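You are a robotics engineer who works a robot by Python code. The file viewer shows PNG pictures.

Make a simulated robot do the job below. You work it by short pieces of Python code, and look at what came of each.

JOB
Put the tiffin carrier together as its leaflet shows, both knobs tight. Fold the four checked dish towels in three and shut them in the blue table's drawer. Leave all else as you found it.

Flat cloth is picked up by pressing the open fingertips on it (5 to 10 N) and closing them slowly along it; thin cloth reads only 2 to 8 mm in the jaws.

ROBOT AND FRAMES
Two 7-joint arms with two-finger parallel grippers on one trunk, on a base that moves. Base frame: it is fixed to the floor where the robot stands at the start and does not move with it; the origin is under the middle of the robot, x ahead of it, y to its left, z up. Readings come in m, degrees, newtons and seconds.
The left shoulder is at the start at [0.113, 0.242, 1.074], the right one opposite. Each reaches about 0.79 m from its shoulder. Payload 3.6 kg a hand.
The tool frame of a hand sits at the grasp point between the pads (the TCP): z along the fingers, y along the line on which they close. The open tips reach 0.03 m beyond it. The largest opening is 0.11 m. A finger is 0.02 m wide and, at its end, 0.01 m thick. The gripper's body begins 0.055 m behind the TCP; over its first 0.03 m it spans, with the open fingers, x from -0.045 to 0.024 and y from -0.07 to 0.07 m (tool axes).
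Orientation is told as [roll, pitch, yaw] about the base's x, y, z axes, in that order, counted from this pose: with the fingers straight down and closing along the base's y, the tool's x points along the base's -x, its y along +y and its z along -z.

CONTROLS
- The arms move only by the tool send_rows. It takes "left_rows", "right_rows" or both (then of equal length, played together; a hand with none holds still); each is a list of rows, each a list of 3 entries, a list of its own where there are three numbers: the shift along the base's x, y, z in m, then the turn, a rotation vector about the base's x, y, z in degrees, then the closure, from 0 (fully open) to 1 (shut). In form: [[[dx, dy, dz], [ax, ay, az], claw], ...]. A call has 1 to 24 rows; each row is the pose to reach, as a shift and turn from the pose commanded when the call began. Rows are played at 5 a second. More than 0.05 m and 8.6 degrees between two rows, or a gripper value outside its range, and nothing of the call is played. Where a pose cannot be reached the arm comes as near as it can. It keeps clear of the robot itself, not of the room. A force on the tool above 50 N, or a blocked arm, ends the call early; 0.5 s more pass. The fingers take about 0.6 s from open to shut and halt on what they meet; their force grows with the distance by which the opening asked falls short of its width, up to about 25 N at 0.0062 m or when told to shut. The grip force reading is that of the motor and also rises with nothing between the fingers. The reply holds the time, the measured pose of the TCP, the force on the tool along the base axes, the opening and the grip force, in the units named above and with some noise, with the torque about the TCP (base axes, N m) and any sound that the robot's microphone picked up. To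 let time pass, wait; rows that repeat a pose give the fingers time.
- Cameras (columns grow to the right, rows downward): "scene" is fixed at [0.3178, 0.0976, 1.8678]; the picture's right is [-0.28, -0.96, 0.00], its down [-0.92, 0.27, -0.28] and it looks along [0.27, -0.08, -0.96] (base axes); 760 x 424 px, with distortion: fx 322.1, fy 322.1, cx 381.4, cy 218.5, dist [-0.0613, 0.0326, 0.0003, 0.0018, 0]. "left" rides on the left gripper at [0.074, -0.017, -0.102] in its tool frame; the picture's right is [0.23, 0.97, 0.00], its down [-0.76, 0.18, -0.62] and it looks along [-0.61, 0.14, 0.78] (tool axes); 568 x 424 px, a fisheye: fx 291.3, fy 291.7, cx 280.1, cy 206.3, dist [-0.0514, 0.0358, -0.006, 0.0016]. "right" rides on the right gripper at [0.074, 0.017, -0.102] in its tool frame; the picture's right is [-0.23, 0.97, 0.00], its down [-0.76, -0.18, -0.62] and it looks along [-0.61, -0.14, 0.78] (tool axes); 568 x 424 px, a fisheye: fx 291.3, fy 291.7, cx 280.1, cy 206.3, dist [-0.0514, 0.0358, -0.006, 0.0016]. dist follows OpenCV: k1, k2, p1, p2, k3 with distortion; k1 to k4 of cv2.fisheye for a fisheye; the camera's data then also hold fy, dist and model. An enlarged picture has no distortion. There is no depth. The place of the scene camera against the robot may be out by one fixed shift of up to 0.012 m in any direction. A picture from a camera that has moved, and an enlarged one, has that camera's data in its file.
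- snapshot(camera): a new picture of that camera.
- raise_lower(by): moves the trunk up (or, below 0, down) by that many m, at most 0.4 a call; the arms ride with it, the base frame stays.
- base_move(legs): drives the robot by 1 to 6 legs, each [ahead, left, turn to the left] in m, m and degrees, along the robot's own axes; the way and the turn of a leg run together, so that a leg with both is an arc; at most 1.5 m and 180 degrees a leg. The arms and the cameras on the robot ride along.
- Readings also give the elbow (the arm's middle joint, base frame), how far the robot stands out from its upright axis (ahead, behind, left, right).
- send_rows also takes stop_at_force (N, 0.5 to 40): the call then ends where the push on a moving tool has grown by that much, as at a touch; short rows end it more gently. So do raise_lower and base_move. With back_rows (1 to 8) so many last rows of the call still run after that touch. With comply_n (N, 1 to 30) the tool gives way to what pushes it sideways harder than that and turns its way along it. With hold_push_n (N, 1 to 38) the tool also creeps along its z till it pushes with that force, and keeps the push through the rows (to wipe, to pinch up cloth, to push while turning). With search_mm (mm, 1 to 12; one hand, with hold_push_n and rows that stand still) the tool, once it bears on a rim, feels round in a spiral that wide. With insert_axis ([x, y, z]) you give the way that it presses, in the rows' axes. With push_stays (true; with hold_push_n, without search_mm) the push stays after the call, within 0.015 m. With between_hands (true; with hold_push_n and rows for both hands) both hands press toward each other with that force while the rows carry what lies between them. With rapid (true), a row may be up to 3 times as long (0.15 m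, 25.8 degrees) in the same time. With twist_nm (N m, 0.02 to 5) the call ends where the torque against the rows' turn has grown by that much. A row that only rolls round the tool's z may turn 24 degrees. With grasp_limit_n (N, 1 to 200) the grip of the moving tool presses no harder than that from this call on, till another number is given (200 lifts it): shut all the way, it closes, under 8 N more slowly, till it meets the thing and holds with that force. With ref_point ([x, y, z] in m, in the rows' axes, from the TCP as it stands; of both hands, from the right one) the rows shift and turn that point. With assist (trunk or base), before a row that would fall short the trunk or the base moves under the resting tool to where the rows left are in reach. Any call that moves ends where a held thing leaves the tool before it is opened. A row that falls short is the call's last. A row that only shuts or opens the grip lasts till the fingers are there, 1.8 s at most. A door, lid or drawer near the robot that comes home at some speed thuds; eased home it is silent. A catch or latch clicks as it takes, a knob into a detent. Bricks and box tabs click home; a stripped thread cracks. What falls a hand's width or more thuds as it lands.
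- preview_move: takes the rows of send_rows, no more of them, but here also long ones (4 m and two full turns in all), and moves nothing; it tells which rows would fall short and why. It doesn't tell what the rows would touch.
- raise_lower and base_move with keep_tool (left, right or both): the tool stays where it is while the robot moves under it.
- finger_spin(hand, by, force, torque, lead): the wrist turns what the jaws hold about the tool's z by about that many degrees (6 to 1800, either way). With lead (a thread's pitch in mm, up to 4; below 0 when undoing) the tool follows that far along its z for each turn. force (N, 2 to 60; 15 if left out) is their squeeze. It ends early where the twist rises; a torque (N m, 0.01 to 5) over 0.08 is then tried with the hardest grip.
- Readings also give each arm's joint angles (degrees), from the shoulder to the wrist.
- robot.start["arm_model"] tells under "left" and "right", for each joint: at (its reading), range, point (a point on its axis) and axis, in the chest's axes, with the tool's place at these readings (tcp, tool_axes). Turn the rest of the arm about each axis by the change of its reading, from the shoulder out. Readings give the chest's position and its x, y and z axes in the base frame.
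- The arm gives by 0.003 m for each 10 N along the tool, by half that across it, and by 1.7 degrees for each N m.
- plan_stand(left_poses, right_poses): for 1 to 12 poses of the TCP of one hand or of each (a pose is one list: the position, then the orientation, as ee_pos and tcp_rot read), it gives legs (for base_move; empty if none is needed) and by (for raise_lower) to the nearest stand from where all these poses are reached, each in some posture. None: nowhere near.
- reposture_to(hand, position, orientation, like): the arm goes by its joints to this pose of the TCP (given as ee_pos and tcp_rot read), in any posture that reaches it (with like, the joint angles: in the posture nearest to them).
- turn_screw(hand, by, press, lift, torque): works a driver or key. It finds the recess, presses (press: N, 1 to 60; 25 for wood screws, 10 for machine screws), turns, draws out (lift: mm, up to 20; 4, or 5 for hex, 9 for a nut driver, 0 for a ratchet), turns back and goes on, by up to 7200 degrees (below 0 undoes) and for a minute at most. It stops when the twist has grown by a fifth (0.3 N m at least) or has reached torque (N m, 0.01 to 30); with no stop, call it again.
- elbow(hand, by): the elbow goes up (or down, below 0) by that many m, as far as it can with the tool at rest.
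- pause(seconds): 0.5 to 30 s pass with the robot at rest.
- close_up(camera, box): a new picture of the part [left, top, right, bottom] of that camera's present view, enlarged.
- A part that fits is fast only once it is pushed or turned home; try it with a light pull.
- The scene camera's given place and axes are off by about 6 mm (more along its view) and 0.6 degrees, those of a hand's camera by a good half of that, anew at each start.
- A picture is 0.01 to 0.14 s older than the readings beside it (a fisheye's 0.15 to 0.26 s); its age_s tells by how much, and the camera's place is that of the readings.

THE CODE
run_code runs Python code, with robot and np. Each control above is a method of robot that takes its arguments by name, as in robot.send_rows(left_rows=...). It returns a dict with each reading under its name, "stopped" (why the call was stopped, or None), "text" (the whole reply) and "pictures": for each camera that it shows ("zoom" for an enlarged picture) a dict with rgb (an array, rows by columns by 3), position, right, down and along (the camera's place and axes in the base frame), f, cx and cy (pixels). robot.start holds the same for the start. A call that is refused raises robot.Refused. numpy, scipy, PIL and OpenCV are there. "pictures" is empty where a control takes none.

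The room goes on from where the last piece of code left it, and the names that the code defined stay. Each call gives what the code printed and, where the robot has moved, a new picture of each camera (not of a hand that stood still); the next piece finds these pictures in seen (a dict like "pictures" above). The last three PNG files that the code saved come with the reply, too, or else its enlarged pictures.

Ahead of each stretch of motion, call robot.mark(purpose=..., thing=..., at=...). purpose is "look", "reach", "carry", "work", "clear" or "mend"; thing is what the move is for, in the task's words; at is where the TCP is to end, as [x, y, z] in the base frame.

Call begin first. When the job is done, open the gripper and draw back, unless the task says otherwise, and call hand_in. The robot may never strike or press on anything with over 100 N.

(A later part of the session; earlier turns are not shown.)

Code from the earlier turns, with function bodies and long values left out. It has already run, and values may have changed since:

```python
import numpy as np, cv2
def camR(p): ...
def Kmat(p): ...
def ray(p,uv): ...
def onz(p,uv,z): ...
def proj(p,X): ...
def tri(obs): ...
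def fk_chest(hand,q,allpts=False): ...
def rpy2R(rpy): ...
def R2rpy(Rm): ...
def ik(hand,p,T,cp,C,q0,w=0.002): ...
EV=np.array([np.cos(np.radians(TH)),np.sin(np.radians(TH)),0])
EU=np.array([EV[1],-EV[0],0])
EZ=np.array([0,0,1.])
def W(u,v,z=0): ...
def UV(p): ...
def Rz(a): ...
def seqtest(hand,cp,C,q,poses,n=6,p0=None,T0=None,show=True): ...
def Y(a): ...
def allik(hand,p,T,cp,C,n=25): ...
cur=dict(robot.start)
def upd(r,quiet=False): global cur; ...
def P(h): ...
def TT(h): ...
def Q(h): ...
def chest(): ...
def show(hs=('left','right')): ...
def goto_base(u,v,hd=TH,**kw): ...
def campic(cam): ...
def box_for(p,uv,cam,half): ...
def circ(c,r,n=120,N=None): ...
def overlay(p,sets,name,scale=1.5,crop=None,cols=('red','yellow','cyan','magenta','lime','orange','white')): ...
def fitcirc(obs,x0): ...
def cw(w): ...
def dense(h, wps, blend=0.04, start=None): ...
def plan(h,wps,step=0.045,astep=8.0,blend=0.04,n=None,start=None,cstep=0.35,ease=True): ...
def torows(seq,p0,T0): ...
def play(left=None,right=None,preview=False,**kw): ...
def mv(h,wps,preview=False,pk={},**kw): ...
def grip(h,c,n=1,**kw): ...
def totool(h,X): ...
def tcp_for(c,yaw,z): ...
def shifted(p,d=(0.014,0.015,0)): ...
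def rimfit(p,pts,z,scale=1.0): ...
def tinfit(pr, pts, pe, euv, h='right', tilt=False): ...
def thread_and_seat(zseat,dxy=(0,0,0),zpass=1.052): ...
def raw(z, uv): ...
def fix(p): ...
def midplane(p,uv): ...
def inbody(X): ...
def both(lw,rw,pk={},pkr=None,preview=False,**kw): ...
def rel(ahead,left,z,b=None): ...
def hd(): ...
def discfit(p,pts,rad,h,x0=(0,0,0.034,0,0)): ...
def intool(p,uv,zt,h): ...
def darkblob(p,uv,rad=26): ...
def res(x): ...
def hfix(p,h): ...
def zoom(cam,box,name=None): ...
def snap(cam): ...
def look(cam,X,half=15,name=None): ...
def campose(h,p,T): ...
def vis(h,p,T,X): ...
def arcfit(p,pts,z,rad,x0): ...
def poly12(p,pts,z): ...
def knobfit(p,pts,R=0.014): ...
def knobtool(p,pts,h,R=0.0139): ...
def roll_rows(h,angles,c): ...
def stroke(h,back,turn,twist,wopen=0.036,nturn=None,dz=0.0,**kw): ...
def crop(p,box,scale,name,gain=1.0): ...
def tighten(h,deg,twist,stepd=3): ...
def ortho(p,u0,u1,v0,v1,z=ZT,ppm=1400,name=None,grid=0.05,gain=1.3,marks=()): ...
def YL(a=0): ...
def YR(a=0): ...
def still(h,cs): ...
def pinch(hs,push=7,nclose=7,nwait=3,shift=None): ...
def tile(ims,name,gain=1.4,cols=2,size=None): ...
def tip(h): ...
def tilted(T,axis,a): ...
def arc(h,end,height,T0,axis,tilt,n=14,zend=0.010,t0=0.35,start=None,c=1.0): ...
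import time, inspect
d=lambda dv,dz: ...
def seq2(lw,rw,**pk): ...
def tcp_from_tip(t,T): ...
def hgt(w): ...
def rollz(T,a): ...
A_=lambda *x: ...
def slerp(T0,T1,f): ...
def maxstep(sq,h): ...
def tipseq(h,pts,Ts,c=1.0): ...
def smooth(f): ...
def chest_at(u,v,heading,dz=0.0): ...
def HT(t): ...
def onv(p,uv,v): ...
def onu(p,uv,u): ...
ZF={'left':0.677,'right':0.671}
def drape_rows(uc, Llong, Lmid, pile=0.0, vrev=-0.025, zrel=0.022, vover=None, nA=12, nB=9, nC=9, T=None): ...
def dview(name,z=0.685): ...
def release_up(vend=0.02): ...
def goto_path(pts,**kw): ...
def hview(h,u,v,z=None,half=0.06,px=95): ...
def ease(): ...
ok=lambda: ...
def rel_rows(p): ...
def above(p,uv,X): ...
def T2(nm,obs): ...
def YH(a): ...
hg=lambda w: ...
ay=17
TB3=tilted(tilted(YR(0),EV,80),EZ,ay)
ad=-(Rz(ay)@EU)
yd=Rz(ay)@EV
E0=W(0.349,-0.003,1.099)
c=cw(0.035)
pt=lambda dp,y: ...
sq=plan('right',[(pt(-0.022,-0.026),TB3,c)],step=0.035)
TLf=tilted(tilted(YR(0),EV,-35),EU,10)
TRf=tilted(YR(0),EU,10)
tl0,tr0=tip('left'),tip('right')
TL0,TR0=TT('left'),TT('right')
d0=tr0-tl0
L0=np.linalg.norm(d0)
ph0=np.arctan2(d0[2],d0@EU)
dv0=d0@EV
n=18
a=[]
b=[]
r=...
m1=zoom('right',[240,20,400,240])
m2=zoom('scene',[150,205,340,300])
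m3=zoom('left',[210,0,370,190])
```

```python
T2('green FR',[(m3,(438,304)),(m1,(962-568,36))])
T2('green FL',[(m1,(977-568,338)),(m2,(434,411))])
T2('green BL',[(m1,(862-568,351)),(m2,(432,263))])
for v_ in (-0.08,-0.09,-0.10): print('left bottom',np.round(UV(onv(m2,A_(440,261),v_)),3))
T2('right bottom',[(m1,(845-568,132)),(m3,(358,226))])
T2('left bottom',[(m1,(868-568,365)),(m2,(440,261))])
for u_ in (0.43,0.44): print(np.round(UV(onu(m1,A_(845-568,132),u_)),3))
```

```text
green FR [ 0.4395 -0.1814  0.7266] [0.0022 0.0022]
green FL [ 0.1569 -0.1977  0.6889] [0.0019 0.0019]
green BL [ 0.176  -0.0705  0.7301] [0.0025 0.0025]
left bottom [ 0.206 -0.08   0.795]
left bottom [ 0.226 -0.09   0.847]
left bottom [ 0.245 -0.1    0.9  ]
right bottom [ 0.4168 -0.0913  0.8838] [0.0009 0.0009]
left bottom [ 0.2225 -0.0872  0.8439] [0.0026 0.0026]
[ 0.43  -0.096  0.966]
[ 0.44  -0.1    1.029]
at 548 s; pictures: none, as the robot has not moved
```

```python
PILE=0.022; UO={'left':0.172,'right':0.417}
def TOr(h,side,fwd): return tilted(tilted(YR(0),EV,-side if h=='left' else 0),EU,fwd)
def leg(v1,h1,side,fwd,n,mix=0.4):
    out={}
    for h in ('left','right'):
        t0=tip(h) if leg.last is None else leg.last[h][0]; T0=TT(h) if leg.last is None else leg.last[h][1]
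        t1=W(UO[h],v1,ZF[h]+PILE+h1); T1=TOr(h,side,fwd); out[h]=[]
        for s in np.linspace(0,1,n+1)[1:]:
            f=(1-mix)*s+mix*smooth(s); T=slerp(T0,T1,f); out[h].append((tcp_from_tip(t0+(t1-t0)*f,T),T,1.0))
    leg.last={h:(W(UO[h],v1,ZF[h]+PILE+h1),TOr(h,side,fwd)) for h in out}
    return out['left'],out['right']
leg.last=None
a0,b0=leg(-0.214,0.405,35,0,10,mix=0.9)
a1,b1=leg(-0.056,0.242,35,5,9)
a2,b2=leg(-0.207,0.097,28,0,9)
a3,b3=leg(-0.108,0.020,15,12,7)
print(maxstep(a0+a1+a2+a3,'left'),maxstep(b0+b1+b2+b3,'right'))
r=play(left=a0+a1+a2+a3,right=b0+b1+b2+b3,preview=True)
if 'every row' in r['text']:
    robot.mark(purpose='work',thing='orange checked towel, folding it in three in the drawer',at=list(b3[-1][0]))
    r=play(left=a0+a1,right=b0+b1); show(); dview('z1.png',z=0.705)
```

```text
(np.float64(0.03), np.float64(3.0)) (np.float64(0.0299), np.float64(2.1))
PREVIEW every row is in reach
  >> left joints allow a turn about the tool's z of: [110.0, -230.0]
  >> right joints allow a turn about the tool's z of: [60.0, -310.0]
left p [0.6255 0.5261 0.9703] uv [ 0.1517 -0.0595  0.9703] rot [-6.2, 34.8, 77.1] F [-0.3, -1.8, 0.1] M [-0.05, 0.04, -0.01] w 0.0019 g 15.4 q [101.  58. -97. 111. -88.  64. -63.] el [-0.17 -0.27  1.15]
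right p [0.5826 0.2638 0.9694] uv [ 0.4174 -0.059   0.9694] rot [-5.0, -0.1, 80.8] F [0.7, 1.9, -0.7] M [0.0, 0.05, 0.03] w 0.0019 g 15.4 q [ 113.   27. -106.  104. -113.   91.  138.] el [ 0.68 -0.18  1.21]
t 552.1 base [0.1182, 0.4405, -9.8] [ 0.319 -0.546] chest [0.1806, 0.4291, 1.1582] tilt 10.1
at 552 s; pictures: scene, right, left, z1.png
```

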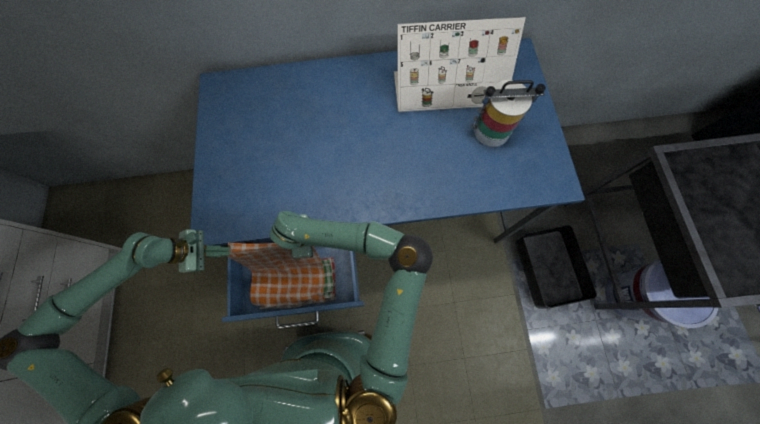

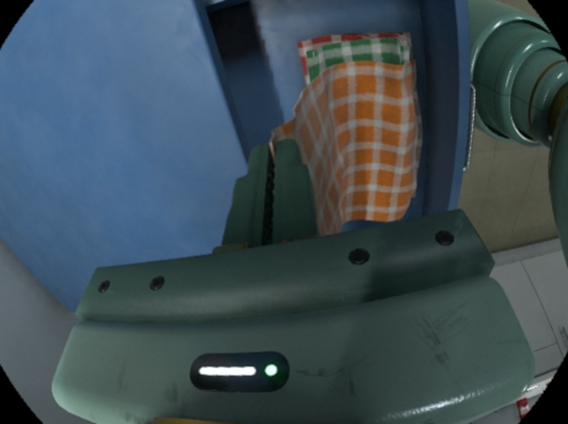

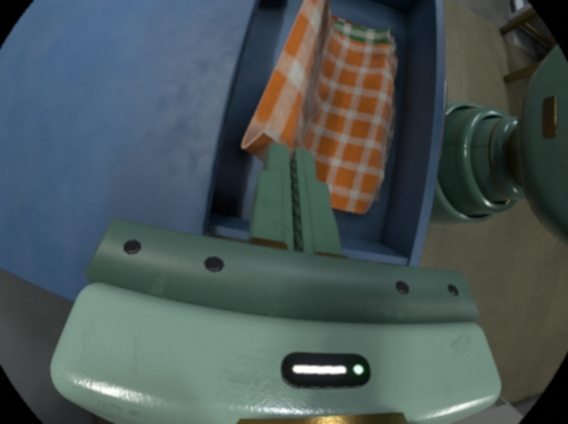

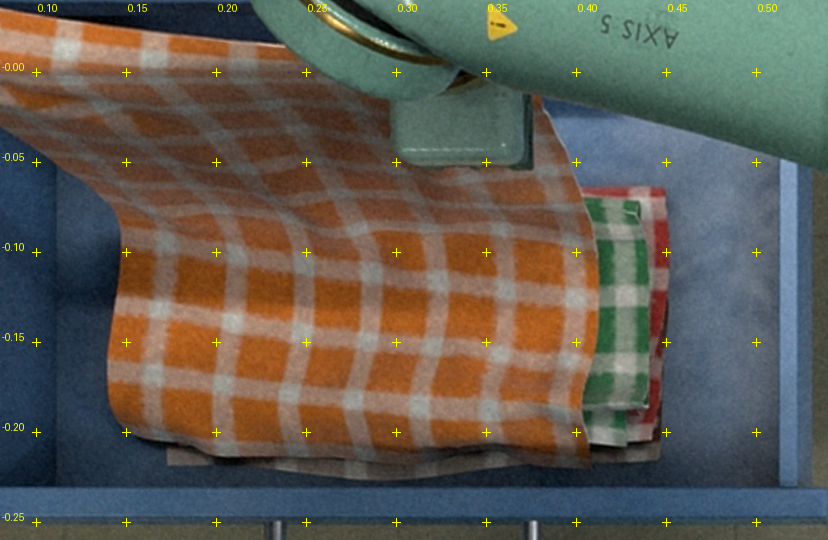

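```python
n1=zoom('left',[300,150,410,235]); n2=zoom('right',[330,30,440,130]); n3=zoom('scene',[240,275,345,320]); n4=zoom('right',[350,160,440,235])
tile([n1,n2,n4,zoom('left',[340,20,420,110])],'z1.png',gain=1.7); tile([n3],'z2.png',gain=1.7,cols=1)
```

```text
at 553 s; pictures: z1.png, z2.png
```

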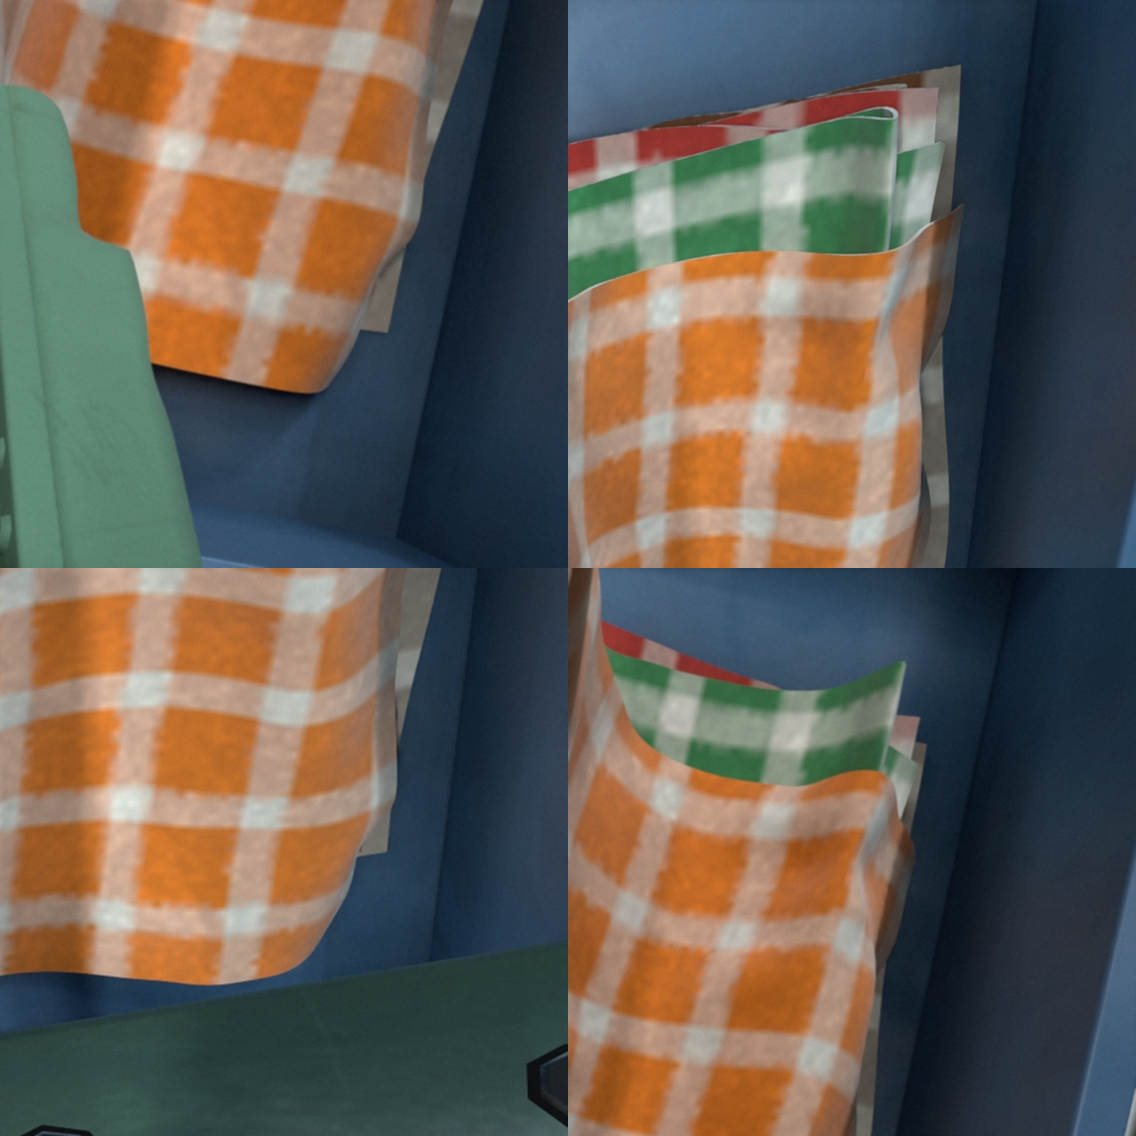

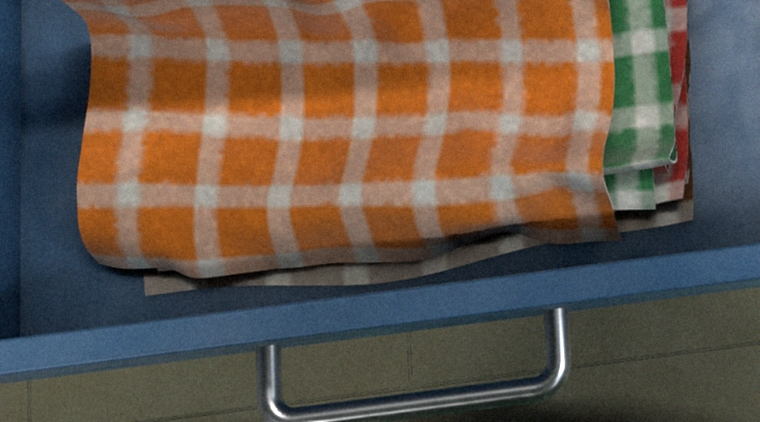

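```python
UO={'left':0.192,'right':0.437}
leg.last=None
a,b=leg(0.012,0.246,35,10,6)
r=play(left=a+[a[-1]],right=b+[b[-1]]); show(); dview('z1.png',z=0.71);
```

```text
>> left joints allow a turn about the tool's z of: [100.0, -240.0]
  >> right joints allow a turn about the tool's z of: [70.0, -300.0]
left p [0.6886 0.4947 0.9732] uv [0.1723 0.0079 0.9732] rot [-12.1, 34.5, 73.9] F [0.0, -1.4, 0.1] M [0.03, 0.06, -0.01] w 0.0019 g 15.5 q [102.  49. -97.  97. -87.  62. -68.] el [-0.13 -0.23  1.16]
right p [0.6437 0.2343 0.9732] uv [0.4366 0.0061 0.9732] rot [-10.0, 0.1, 80.3] F [0.6, 1.2, -0.9] M [-0.03, 0.08, 0.03] w 0.0019 g 14.9 q [ 113.   26. -107.   93. -114.   89.  130.] el [ 0.68 -0.18  1.21]
t 554.7 base [0.1182, 0.4405, -9.8] [ 0.319 -0.546] chest [0.1812, 0.429, 1.1568] tilt 10.2
at 555 s; pictures: scene, right, left, z1.png
```

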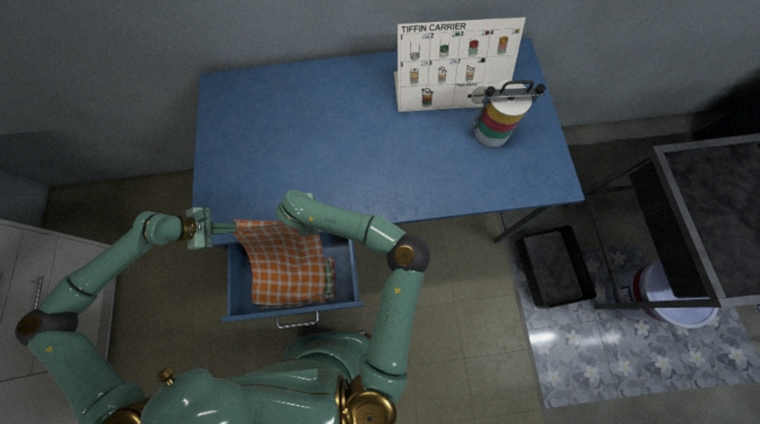

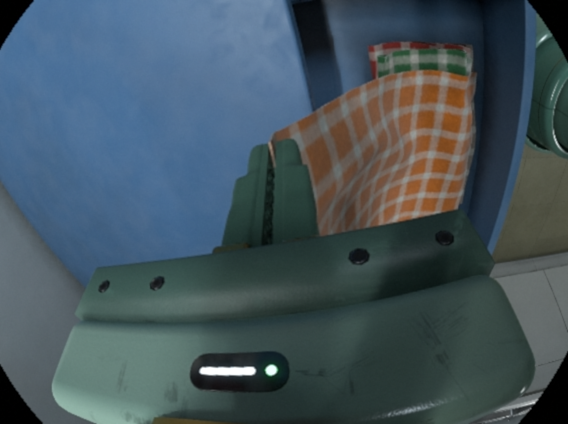

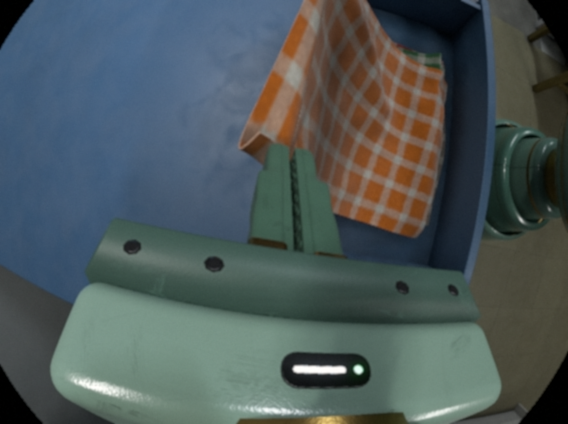

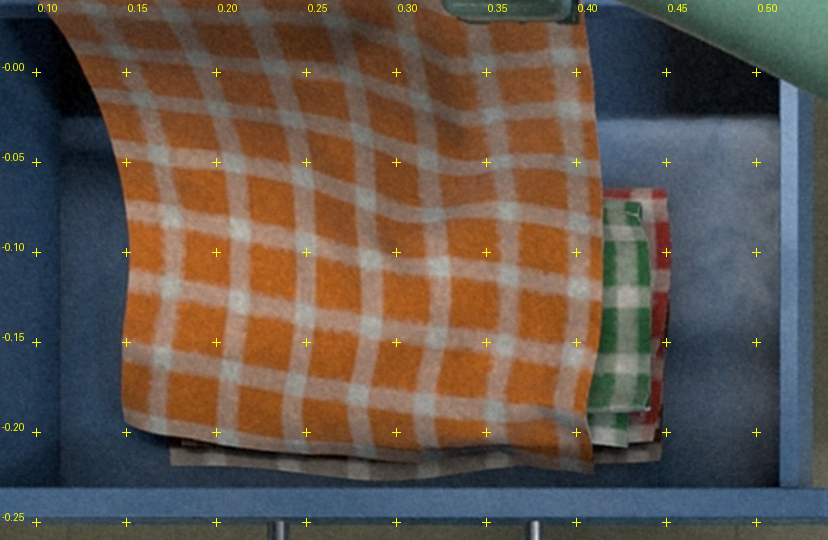

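```python
pl,pr=P('left'),P('right')
a=plan('left',[(pl+EV*0.002+EU*0.004,TT('left'),1.0)],n=3); b=plan('right',[(pr+EV*0.027+EZ*0.008+EU*0.002,TT('right'),1.0)],n=3)
r=play(left=a+[a[-1]],right=b+[b[-1]]); show(); dview('z1.png',z=0.71);
```

```text
>> left joints allow a turn about the tool's z of: [100.0, -240.0]
  >> right joints allow a turn about the tool's z of: [50.0, -290.0]
left p [0.6898 0.49   0.9729] uv [0.1768 0.0098 0.9729] rot [-12.0, 34.5, 73.9] F [0.4, -0.6, -0.2] M [-0.04, 0.08, -0.03] w 0.0019 g 15.4 q [102.  48. -97.  97. -87.  62. -68.] el [-0.13 -0.23  1.16]
right p [0.6704 0.2276 0.9813] uv [0.4388 0.0335 0.9813] rot [-10.0, 0.2, 80.2] F [0.4, 0.9, -0.9] M [-0.03, 0.07, 0.02] w 0.0019 g 14.8 q [ 113.   24. -106.   85. -112.   90.  124.] el [ 0.66 -0.17  1.21]
t 556.2 base [0.1182, 0.4405, -9.8] [ 0.319 -0.546] chest [0.1813, 0.4286, 1.1567] tilt 10.2
at 556 s; pictures: scene, right, left, z1.png
```

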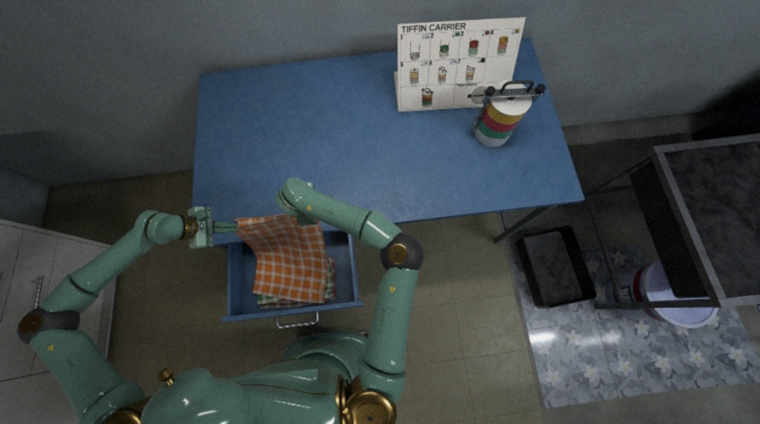

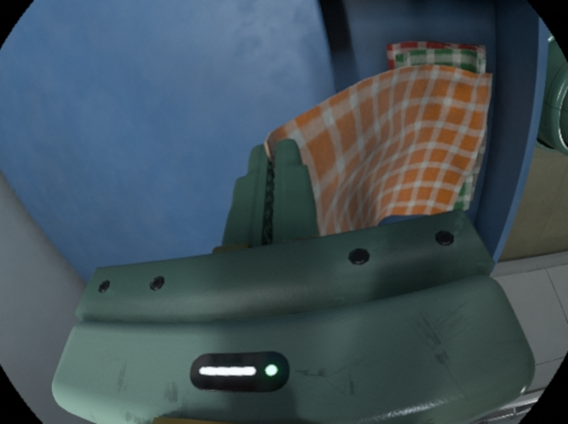

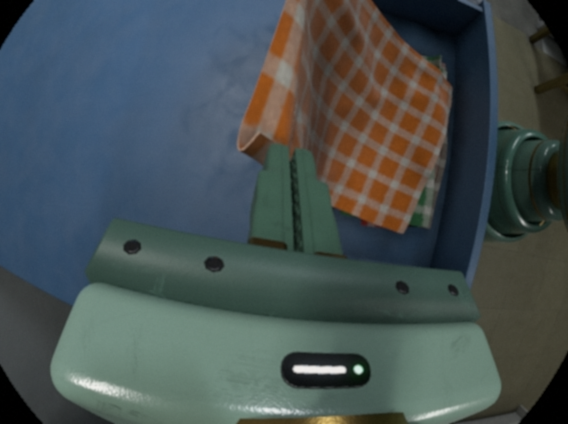

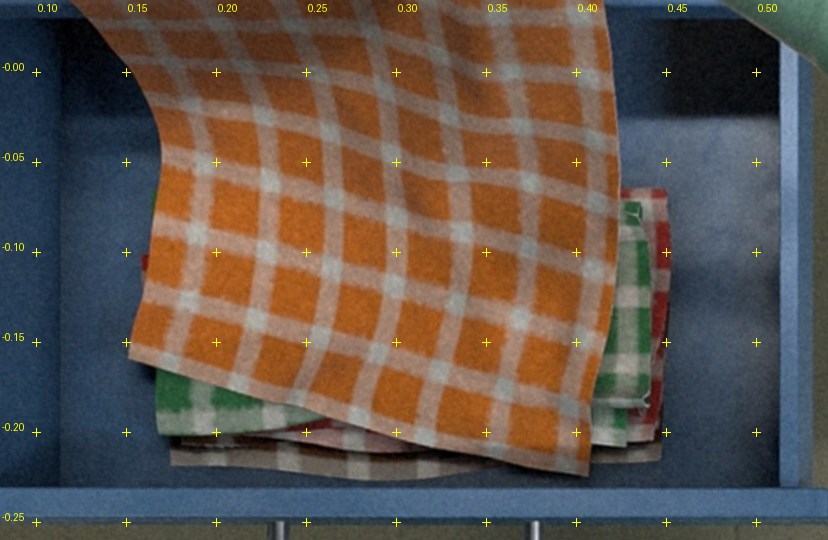

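```python
robot.mark(purpose='mend',thing='orange checked towel',at=list(W(0.44,-0.215,1.165)))
UO={'left':0.196,'right':0.441}; DH={'left':-0.014,'right':0.0}
def leg(v1,h1,side,fwd,n,mix=0.4,dvl=0.0,dhl=None):
    out={}; nl={}
    for h in ('left','right'):
        t0=tip(h) if leg.last is None else leg.last[h][0]; T0=TT(h) if leg.last is None else leg.last[h][1]
        dh=DH[h] if (dhl is None or h=='right') else dhl
        t1=W(UO[h],v1+(dvl if h=='left' else 0),ZF[h]+h1+dh); T1=TOr(h,side,fwd); out[h]=[]
        for s in np.linspace(0,1,n+1)[1:]:
            f=(1-mix)*s+mix*smooth(s); T=slerp(T0,T1,f); out[h].append((tcp_from_tip(t0+(t1-t0)*f,T),T,1.0))
        nl[h]=(t1,T1)
    leg.last=nl
    return out['left'],out['right']
leg.last=None
a0,b0=leg(-0.212,0.468,35,0,14,mix=0.8)
r=play(left=a0,right=b0,preview=True)
if 'every row' in r['text']:
    r=play(left=a0,right=b0); show()
    time.sleep(3.4)
    m1=zoom('right',[240,20,400,240]); m2=zoom('scene',[170,230,350,325]); m3=zoom('left',[230,0,400,220])
    tile([m3,m1],'z1.png',gain=1.4); tile([m2],'z2.png',gain=1.6,cols=1)
```

```text
PREVIEW every row is in reach
  >> left joints allow a turn about the tool's z of: [130.0, -220.0]
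  >> right joints allow a turn about the tool's z of: [30.0, -300.0]
left p [0.4699 0.528  1.1597] uv [ 0.1752 -0.2134  1.1597] rot [-0.3, 34.9, 80.6] F [-0.3, -3.1, 0.2] M [-0.05, 0.05, -0.02] w 0.0019 g 15.2 q [127.  65. -83. 133. -74.  84. -41.] el [-0.19 -0.32  1.23]
right p [0.4261 0.2657 1.175 ] uv [ 0.4411 -0.2137  1.175 ] rot [-0.2, -0.2, 80.8] F [1.1, 2.7, -1.1] M [0.04, 0.08, 0.02] w 0.0019 g 15.1 q [139.  36. -89. 120. -89. 116. 137.] el [ 0.73 -0.26  1.32]
t 559.5 base [0.1182, 0.4405, -9.8] [ 0.319 -0.546] chest [0.1808, 0.4289, 1.1571] tilt 10.1
at 562 s; pictures: scene, right, left, z1.png, z2.png
```

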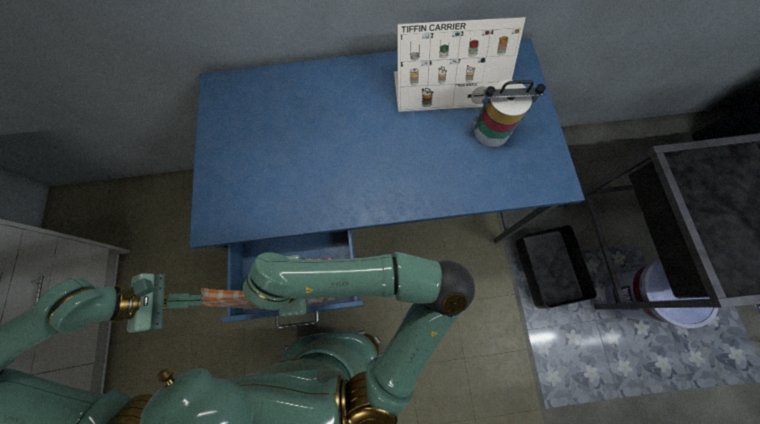

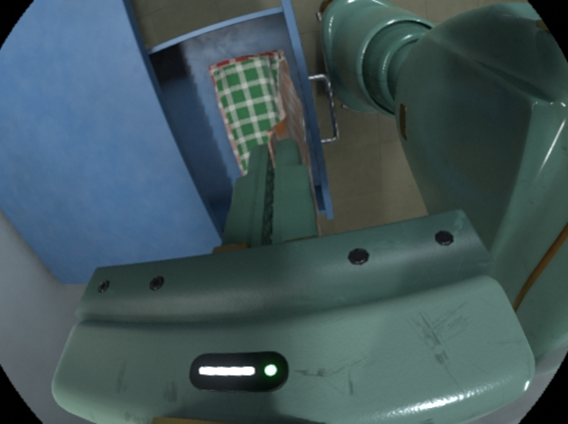

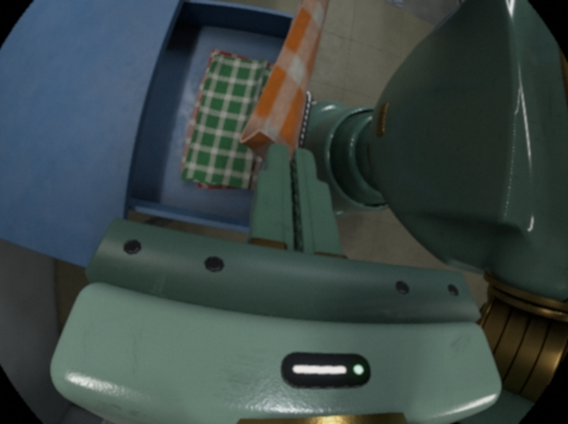

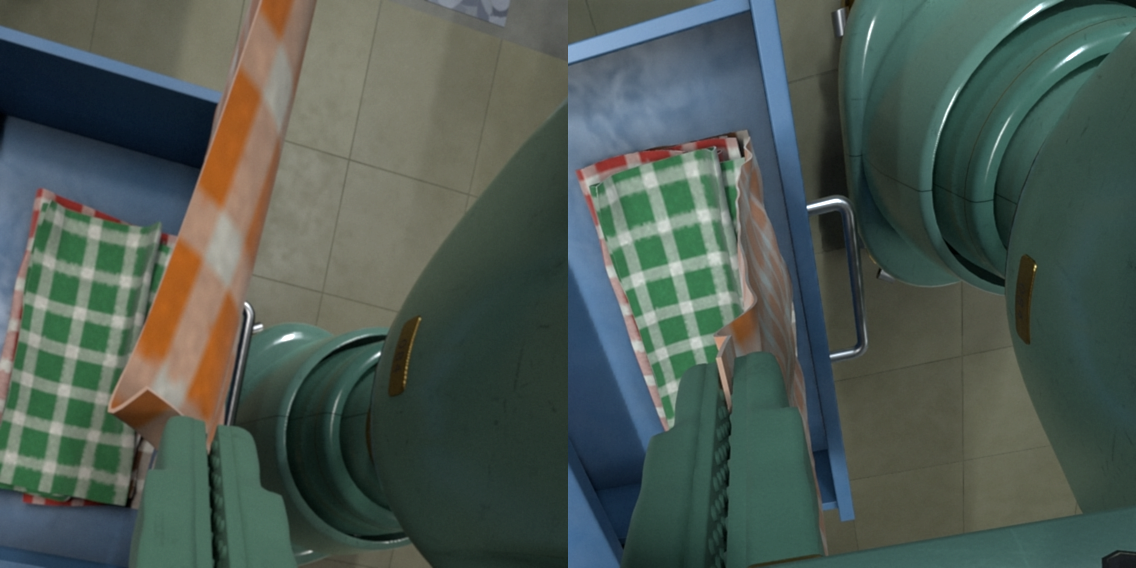

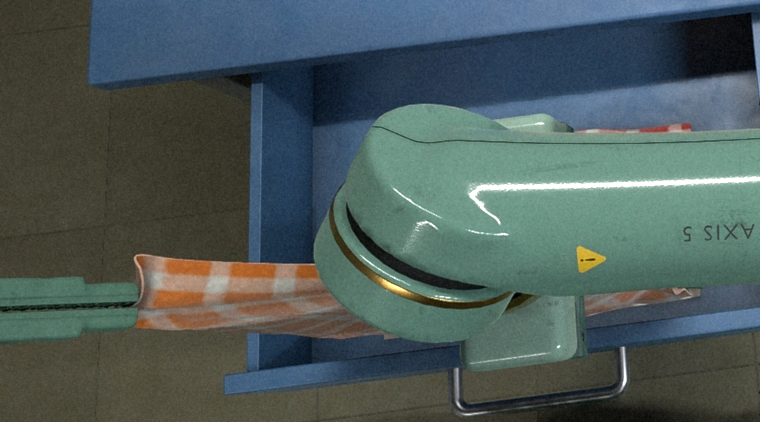

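```python
robot.mark(purpose='work',thing='orange checked towel, folding it in three in the drawer',at=list(W(0.44,-0.09,0.765)))
UO={'left':0.197,'right':0.439}
leg.last=None
a1,b1=leg(-0.046,0.288,35,5,12,mix=0.5)
r=play(left=a1,right=b1); show(); dview('z1.png',z=0.71);
```

```text
>> left joints allow a turn about the tool's z of: [110.0, -230.0]
  >> right joints allow a turn about the tool's z of: [40.0, -300.0]
left p [0.6334 0.4984 0.9793] uv [ 0.1777 -0.0472  0.9793] rot [-5.6, 34.7, 77.1] F [0.1, -0.4, -0.2] M [-0.06, 0.06, -0.02] w 0.0019 g 15.3 q [103.  53. -97. 108. -88.  64. -61.] el [-0.15 -0.25  1.16]
right p [0.5904 0.2405 0.9926] uv [ 0.4392 -0.0475  0.9926] rot [-4.7, 0.4, 80.7] F [0.5, 0.6, -1.0] M [-0.01, 0.06, 0.04] w 0.0019 g 15.1 q [ 117.   29. -106.  102. -110.   94.  132.] el [ 0.69 -0.19  1.23]
t 564.9 base [0.1182, 0.4405, -9.8] [ 0.319 -0.546] chest [0.181, 0.4287, 1.1571] tilt 10.1
at 565 s; pictures: scene, right, left, z1.png
```

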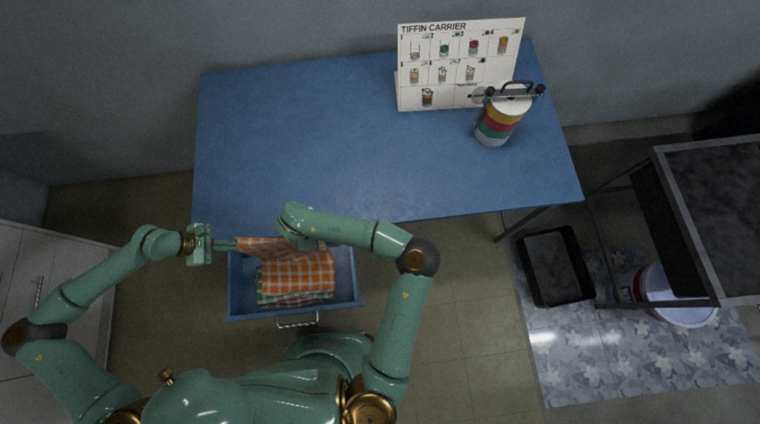

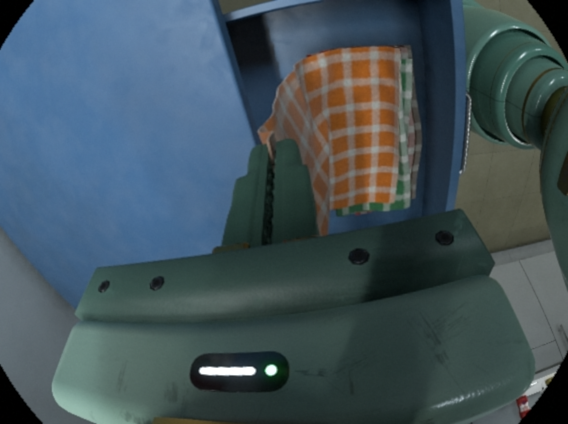

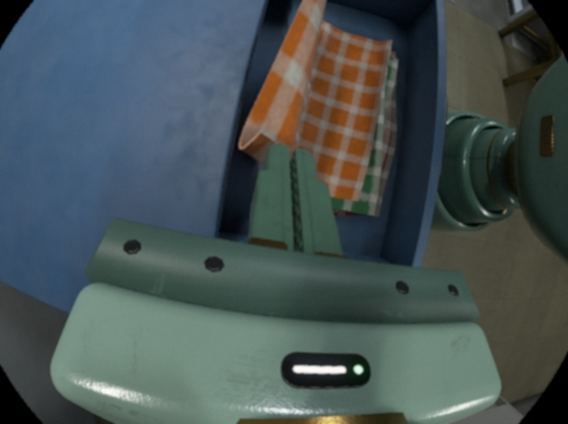

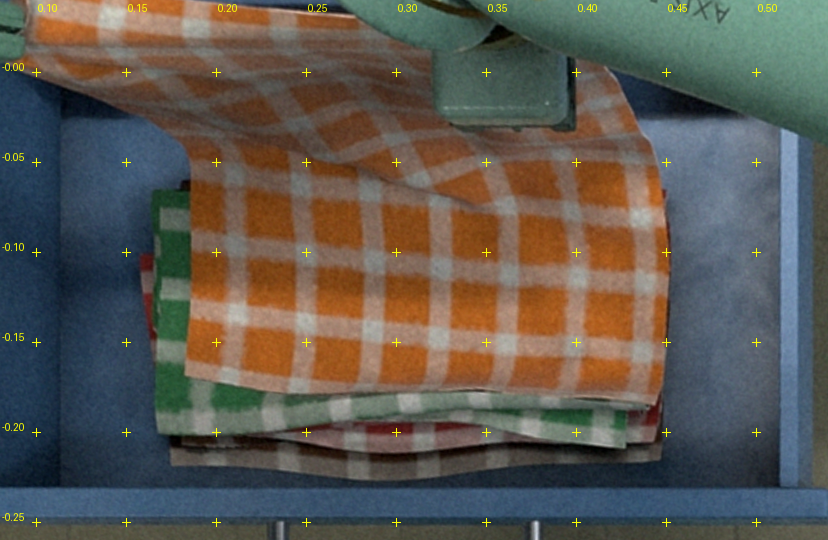

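```python
leg.last=None
a2,b2=leg(-0.190,0.143,28,0,10,mix=0.4,dvl=0.005)
r=play(left=a2,right=b2); show(); dview('z1.png',z=0.715)
tile([zoom('left',[130,0,430,260]),zoom('right',[130,10,400,240])],'z2.png',gain=1.5)
```

```text
>> left joints allow a turn about the tool's z of: [160.0, -250.0]
  >> right joints allow a turn about the tool's z of: [40.0, -350.0]
left p [0.497  0.5192 0.8379] uv [ 0.1795 -0.1852  0.8379] rot [-0.4, 28.3, 80.4] F [-0.2, -1.3, -0.3] M [-0.06, 0.02, 0.0] w 0.0019 g 15.8 q [  90.   58. -111.  129. -119.   51.  -31.] el [-0.17 -0.27  1.11]
right p [0.4497 0.2646 0.8498] uv [ 0.4384 -0.1903  0.8498] rot [-0.2, -0.3, 80.5] F [0.7, 1.2, -0.6] M [0.0, 0.06, 0.03] w 0.0019 g 15.2 q [ 101.   32. -114.  127. -129.   84.  162.] el [ 0.71 -0.19  1.14]
t 569.2 base [0.1182, 0.4405, -9.8] [ 0.319 -0.546] chest [0.1816, 0.4287, 1.1556] tilt 10.2
at 569 s; pictures: scene, right, left, z1.png, z2.png
```

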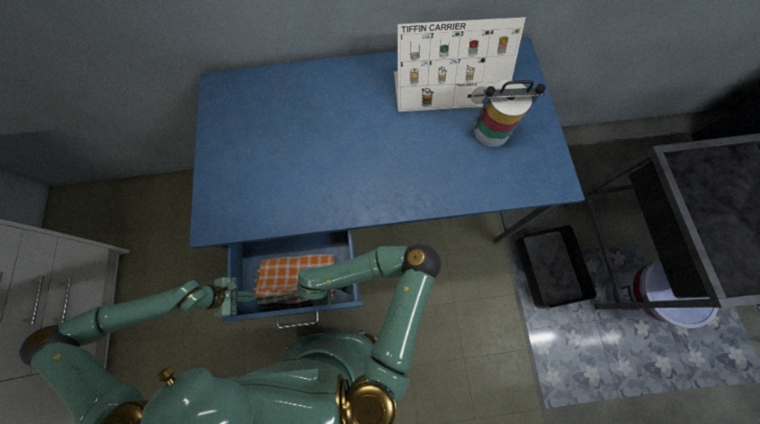

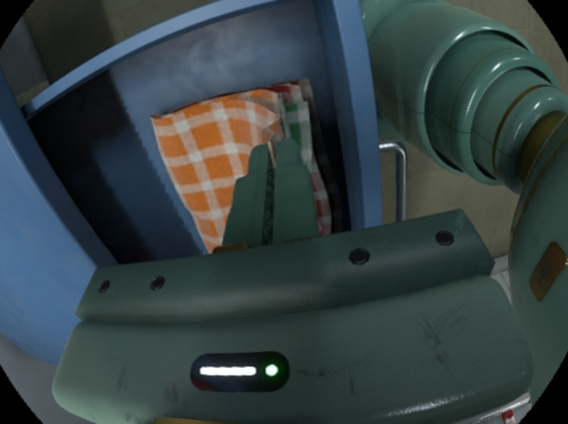

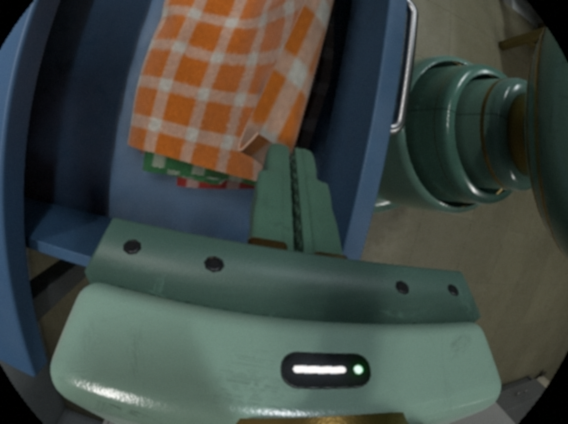

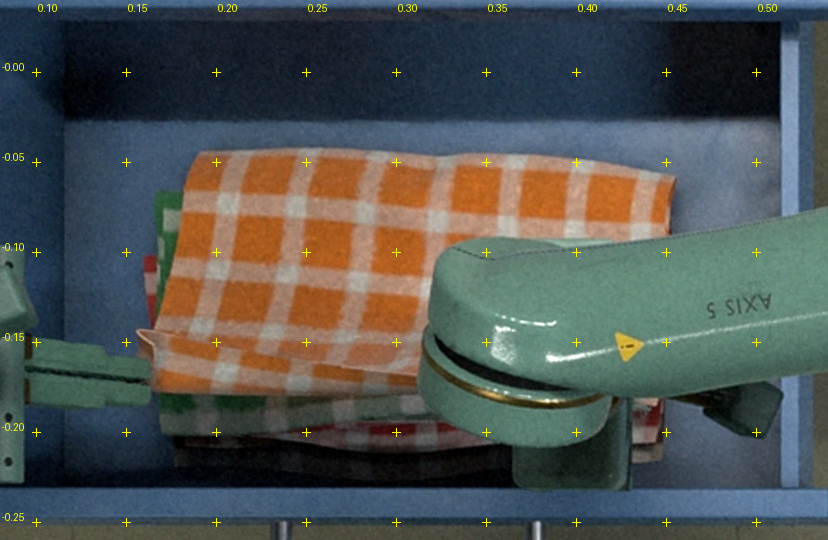

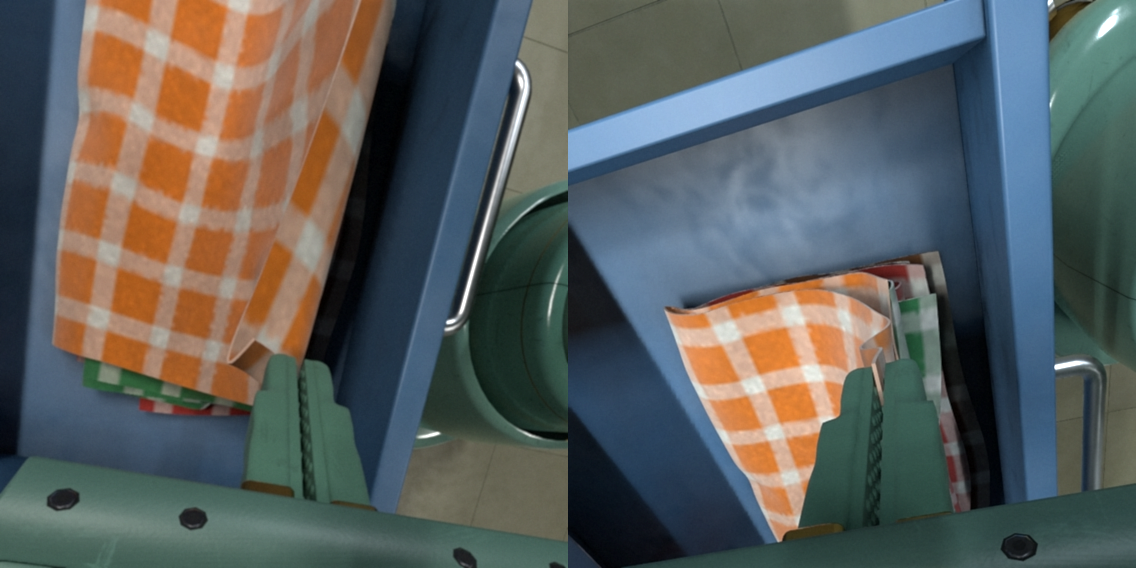

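```python
leg.last=None
a3,b3=leg(-0.187,0.130,27,1,2,mix=0.0,dvl=0.008,dhl=-0.007)
a4,b4=leg(-0.090,0.058,22,15,7,mix=0.4,dvl=0.014,dhl=-0.003)
print(maxstep(a3+a4,'left'),maxstep(b3+b4,'right'))
r=play(left=a3+a4+[a4[-1]],right=b3+b4+[b4[-1]]); show(); dview('z1.png',z=0.72)
tile([zoom('left',[150,0,480,260]),zoom('right',[170,30,440,240])],'z2.png',gain=1.5)
```

```text
(np.float64(0.02), np.float64(2.5)) (np.float64(0.0196), np.float64(2.4))
  >> left joints allow a turn about the tool's z of: [190.0, -250.0]
  >> right joints allow a turn about the tool's z of: [30.0, -360.0]
left p [0.5963 0.4975 0.7635] uv [ 0.1846 -0.0837  0.7635] rot [-15.8, 21.1, 74.7] F [0.2, -0.8, -0.1] M [-0.01, 0.08, -0.02] w 0.0019 g 15.5 q [  83.   45. -111.  108. -136.   45.  -26.] el [-0.12 -0.23  1.07]
right p [0.5394 0.2491 0.7621] uv [ 0.439  -0.0992  0.7621] rot [-14.8, -0.2, 80.6] F [0.7, 1.0, -0.8] M [-0.03, 0.08, 0.01] w 0.0019 g 14.9 q [  89.   28. -117.  108. -149.   75.  163.] el [ 0.69 -0.19  1.08]
t 571.5 base [0.1182, 0.4405, -9.8] [ 0.319 -0.546] chest [0.1814, 0.4288, 1.1564] tilt 10.2
at 572 s; pictures: scene, right, left, z1.png, z2.png
```

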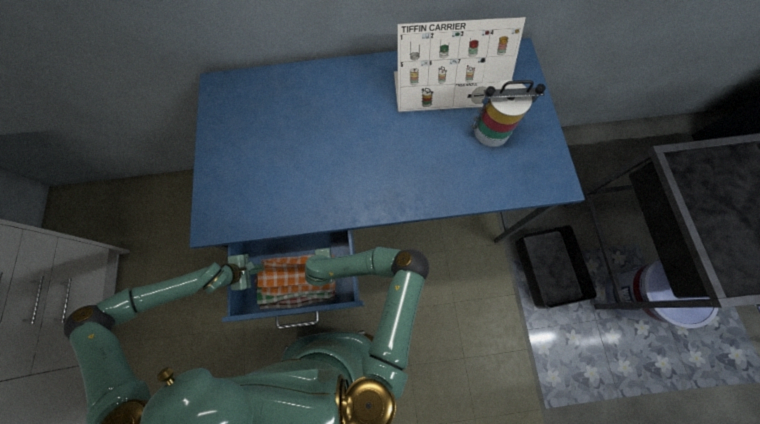

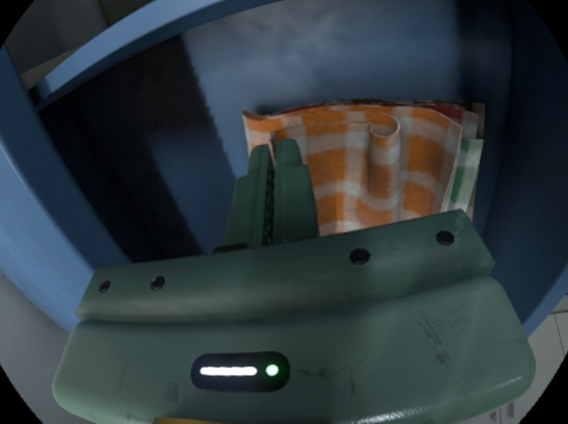

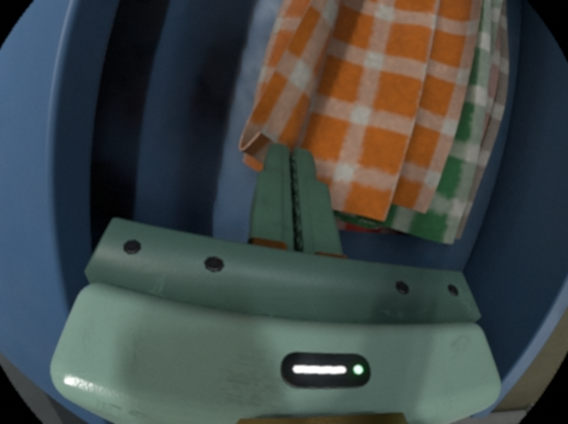

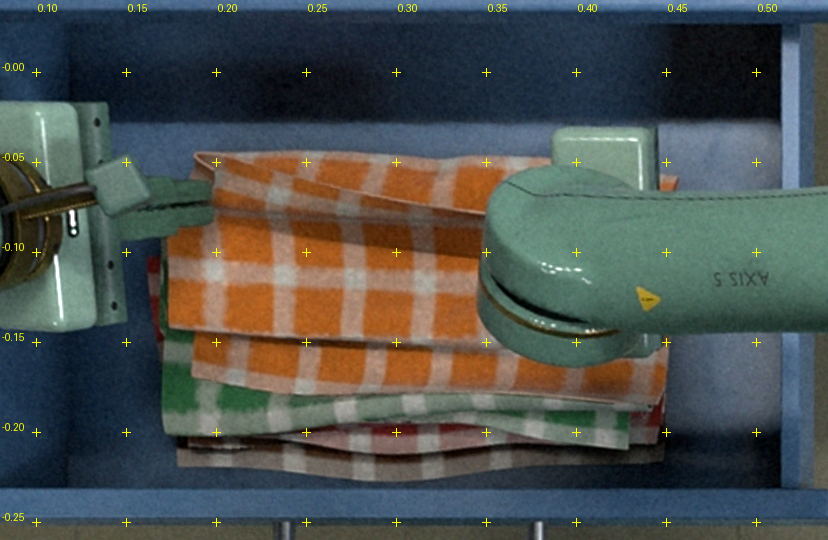

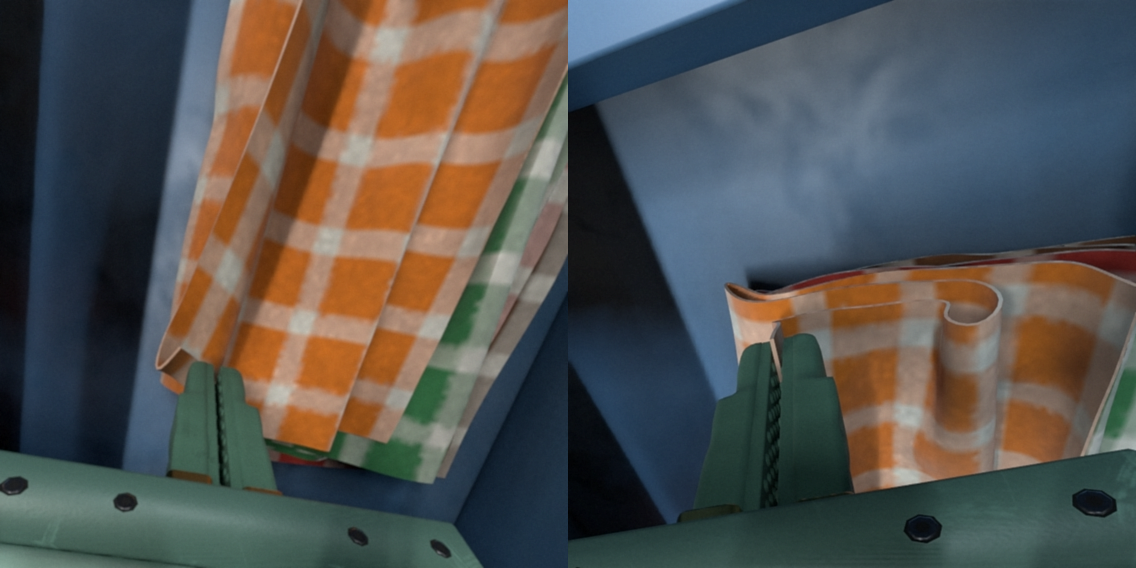

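```python
w1=zoom('left',[300,90,480,260]); w2=zoom('right',[330,70,500,200]); w3=zoom('scene',[248,248,345,315])
tile([w1,w2],'z1.png',gain=1.6); tile([w3],'z2.png',gain=1.6,cols=1)
```

```text
at 572 s; pictures: z1.png, z2.png
```

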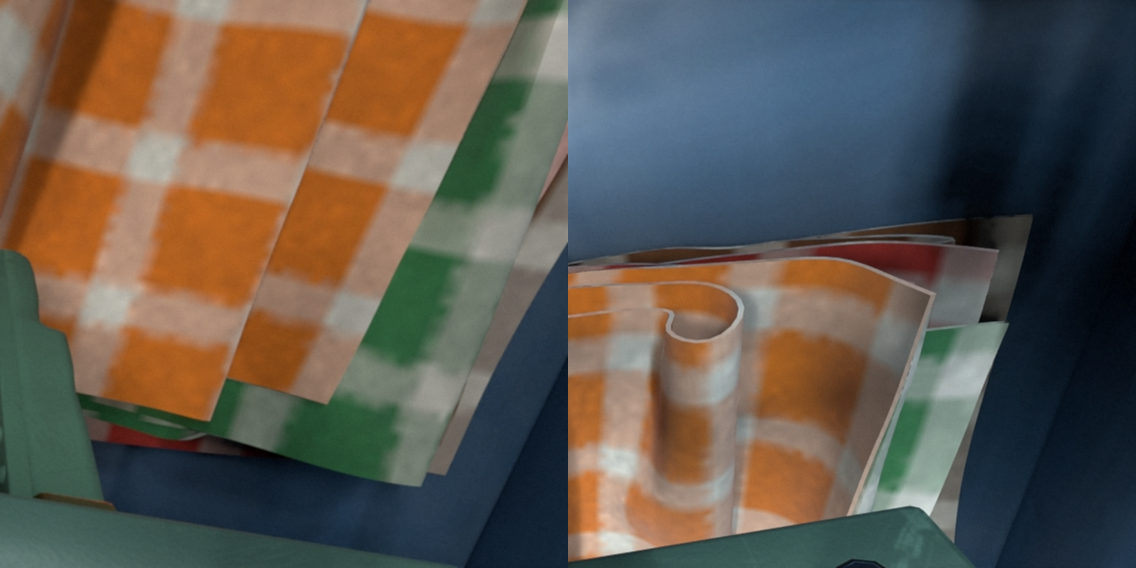

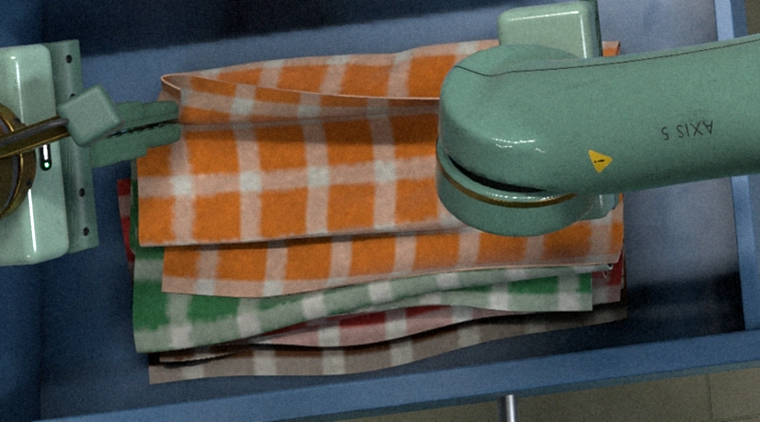

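```python
T2('brown FL',[(w1,(446,474)),(w3,(150,383))])
T2('green FL',[(w1,(421,485)),(w3,(136,351))])
T2('orange FL',[(w1,(327,404)),(w3,(163,290))])
T2('fold L',[(w1,(208,419)),(w3,(140,246))])
T2('top x1',[(w1,(107,303)),(w3,(182,186))])
T2('top x2',[(w1,(153,160)),(w3,(250,181))])
T2('brown FR',[(w2,(463,215)),(w3,(627,320))])
T2('orange FR',[(w2,(368,294)),(w3,(621,263))])
# scale from the checks seen by the right camera
for z in (0.69,0.70,0.71,0.72):
    p1,p2=onz(w2,A_(185,305),z),onz(w2,A_(185,425),z); print(z,np.round(np.linalg.norm(p1-p2),4),np.round(UV(p1),3),np.round(UV(onz(w2,A_(175,320),z+0.012)),3))
```

```text
brown FL [ 0.1665 -0.2163  0.6831] [0.0012 0.0012]
green FL [ 0.167  -0.1988  0.7048] [0.0013 0.0013]
orange FL [ 0.1838 -0.1672  0.71  ] [0.0003 0.0003]
fold L [ 0.1724 -0.1407  0.712 ] [0.0009 0.0009]
top x1 [ 0.1952 -0.1085  0.7079] [0.0006 0.0006]
top x2 [ 0.2322 -0.11    0.7015] [0. 0.]
brown FR [ 0.4431 -0.2153  0.6786] [0.0007 0.0007]
orange FR [ 0.4481 -0.1859  0.7232] [0.0001 0.0001]
0.69 0.0365 [ 0.435 -0.158  0.69 ] [ 0.437 -0.155  0.702]
0.7 0.0343 [ 0.439 -0.157  0.7  ] [ 0.442 -0.154  0.712]
0.71 0.0321 [ 0.444 -0.156  0.71 ] [ 0.446 -0.153  0.722]
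0.72 0.0299 [ 0.448 -0.155  0.72 ] [ 0.451 -0.152  0.732]
at 572 s; pictures: none, as the robot has not moved
```

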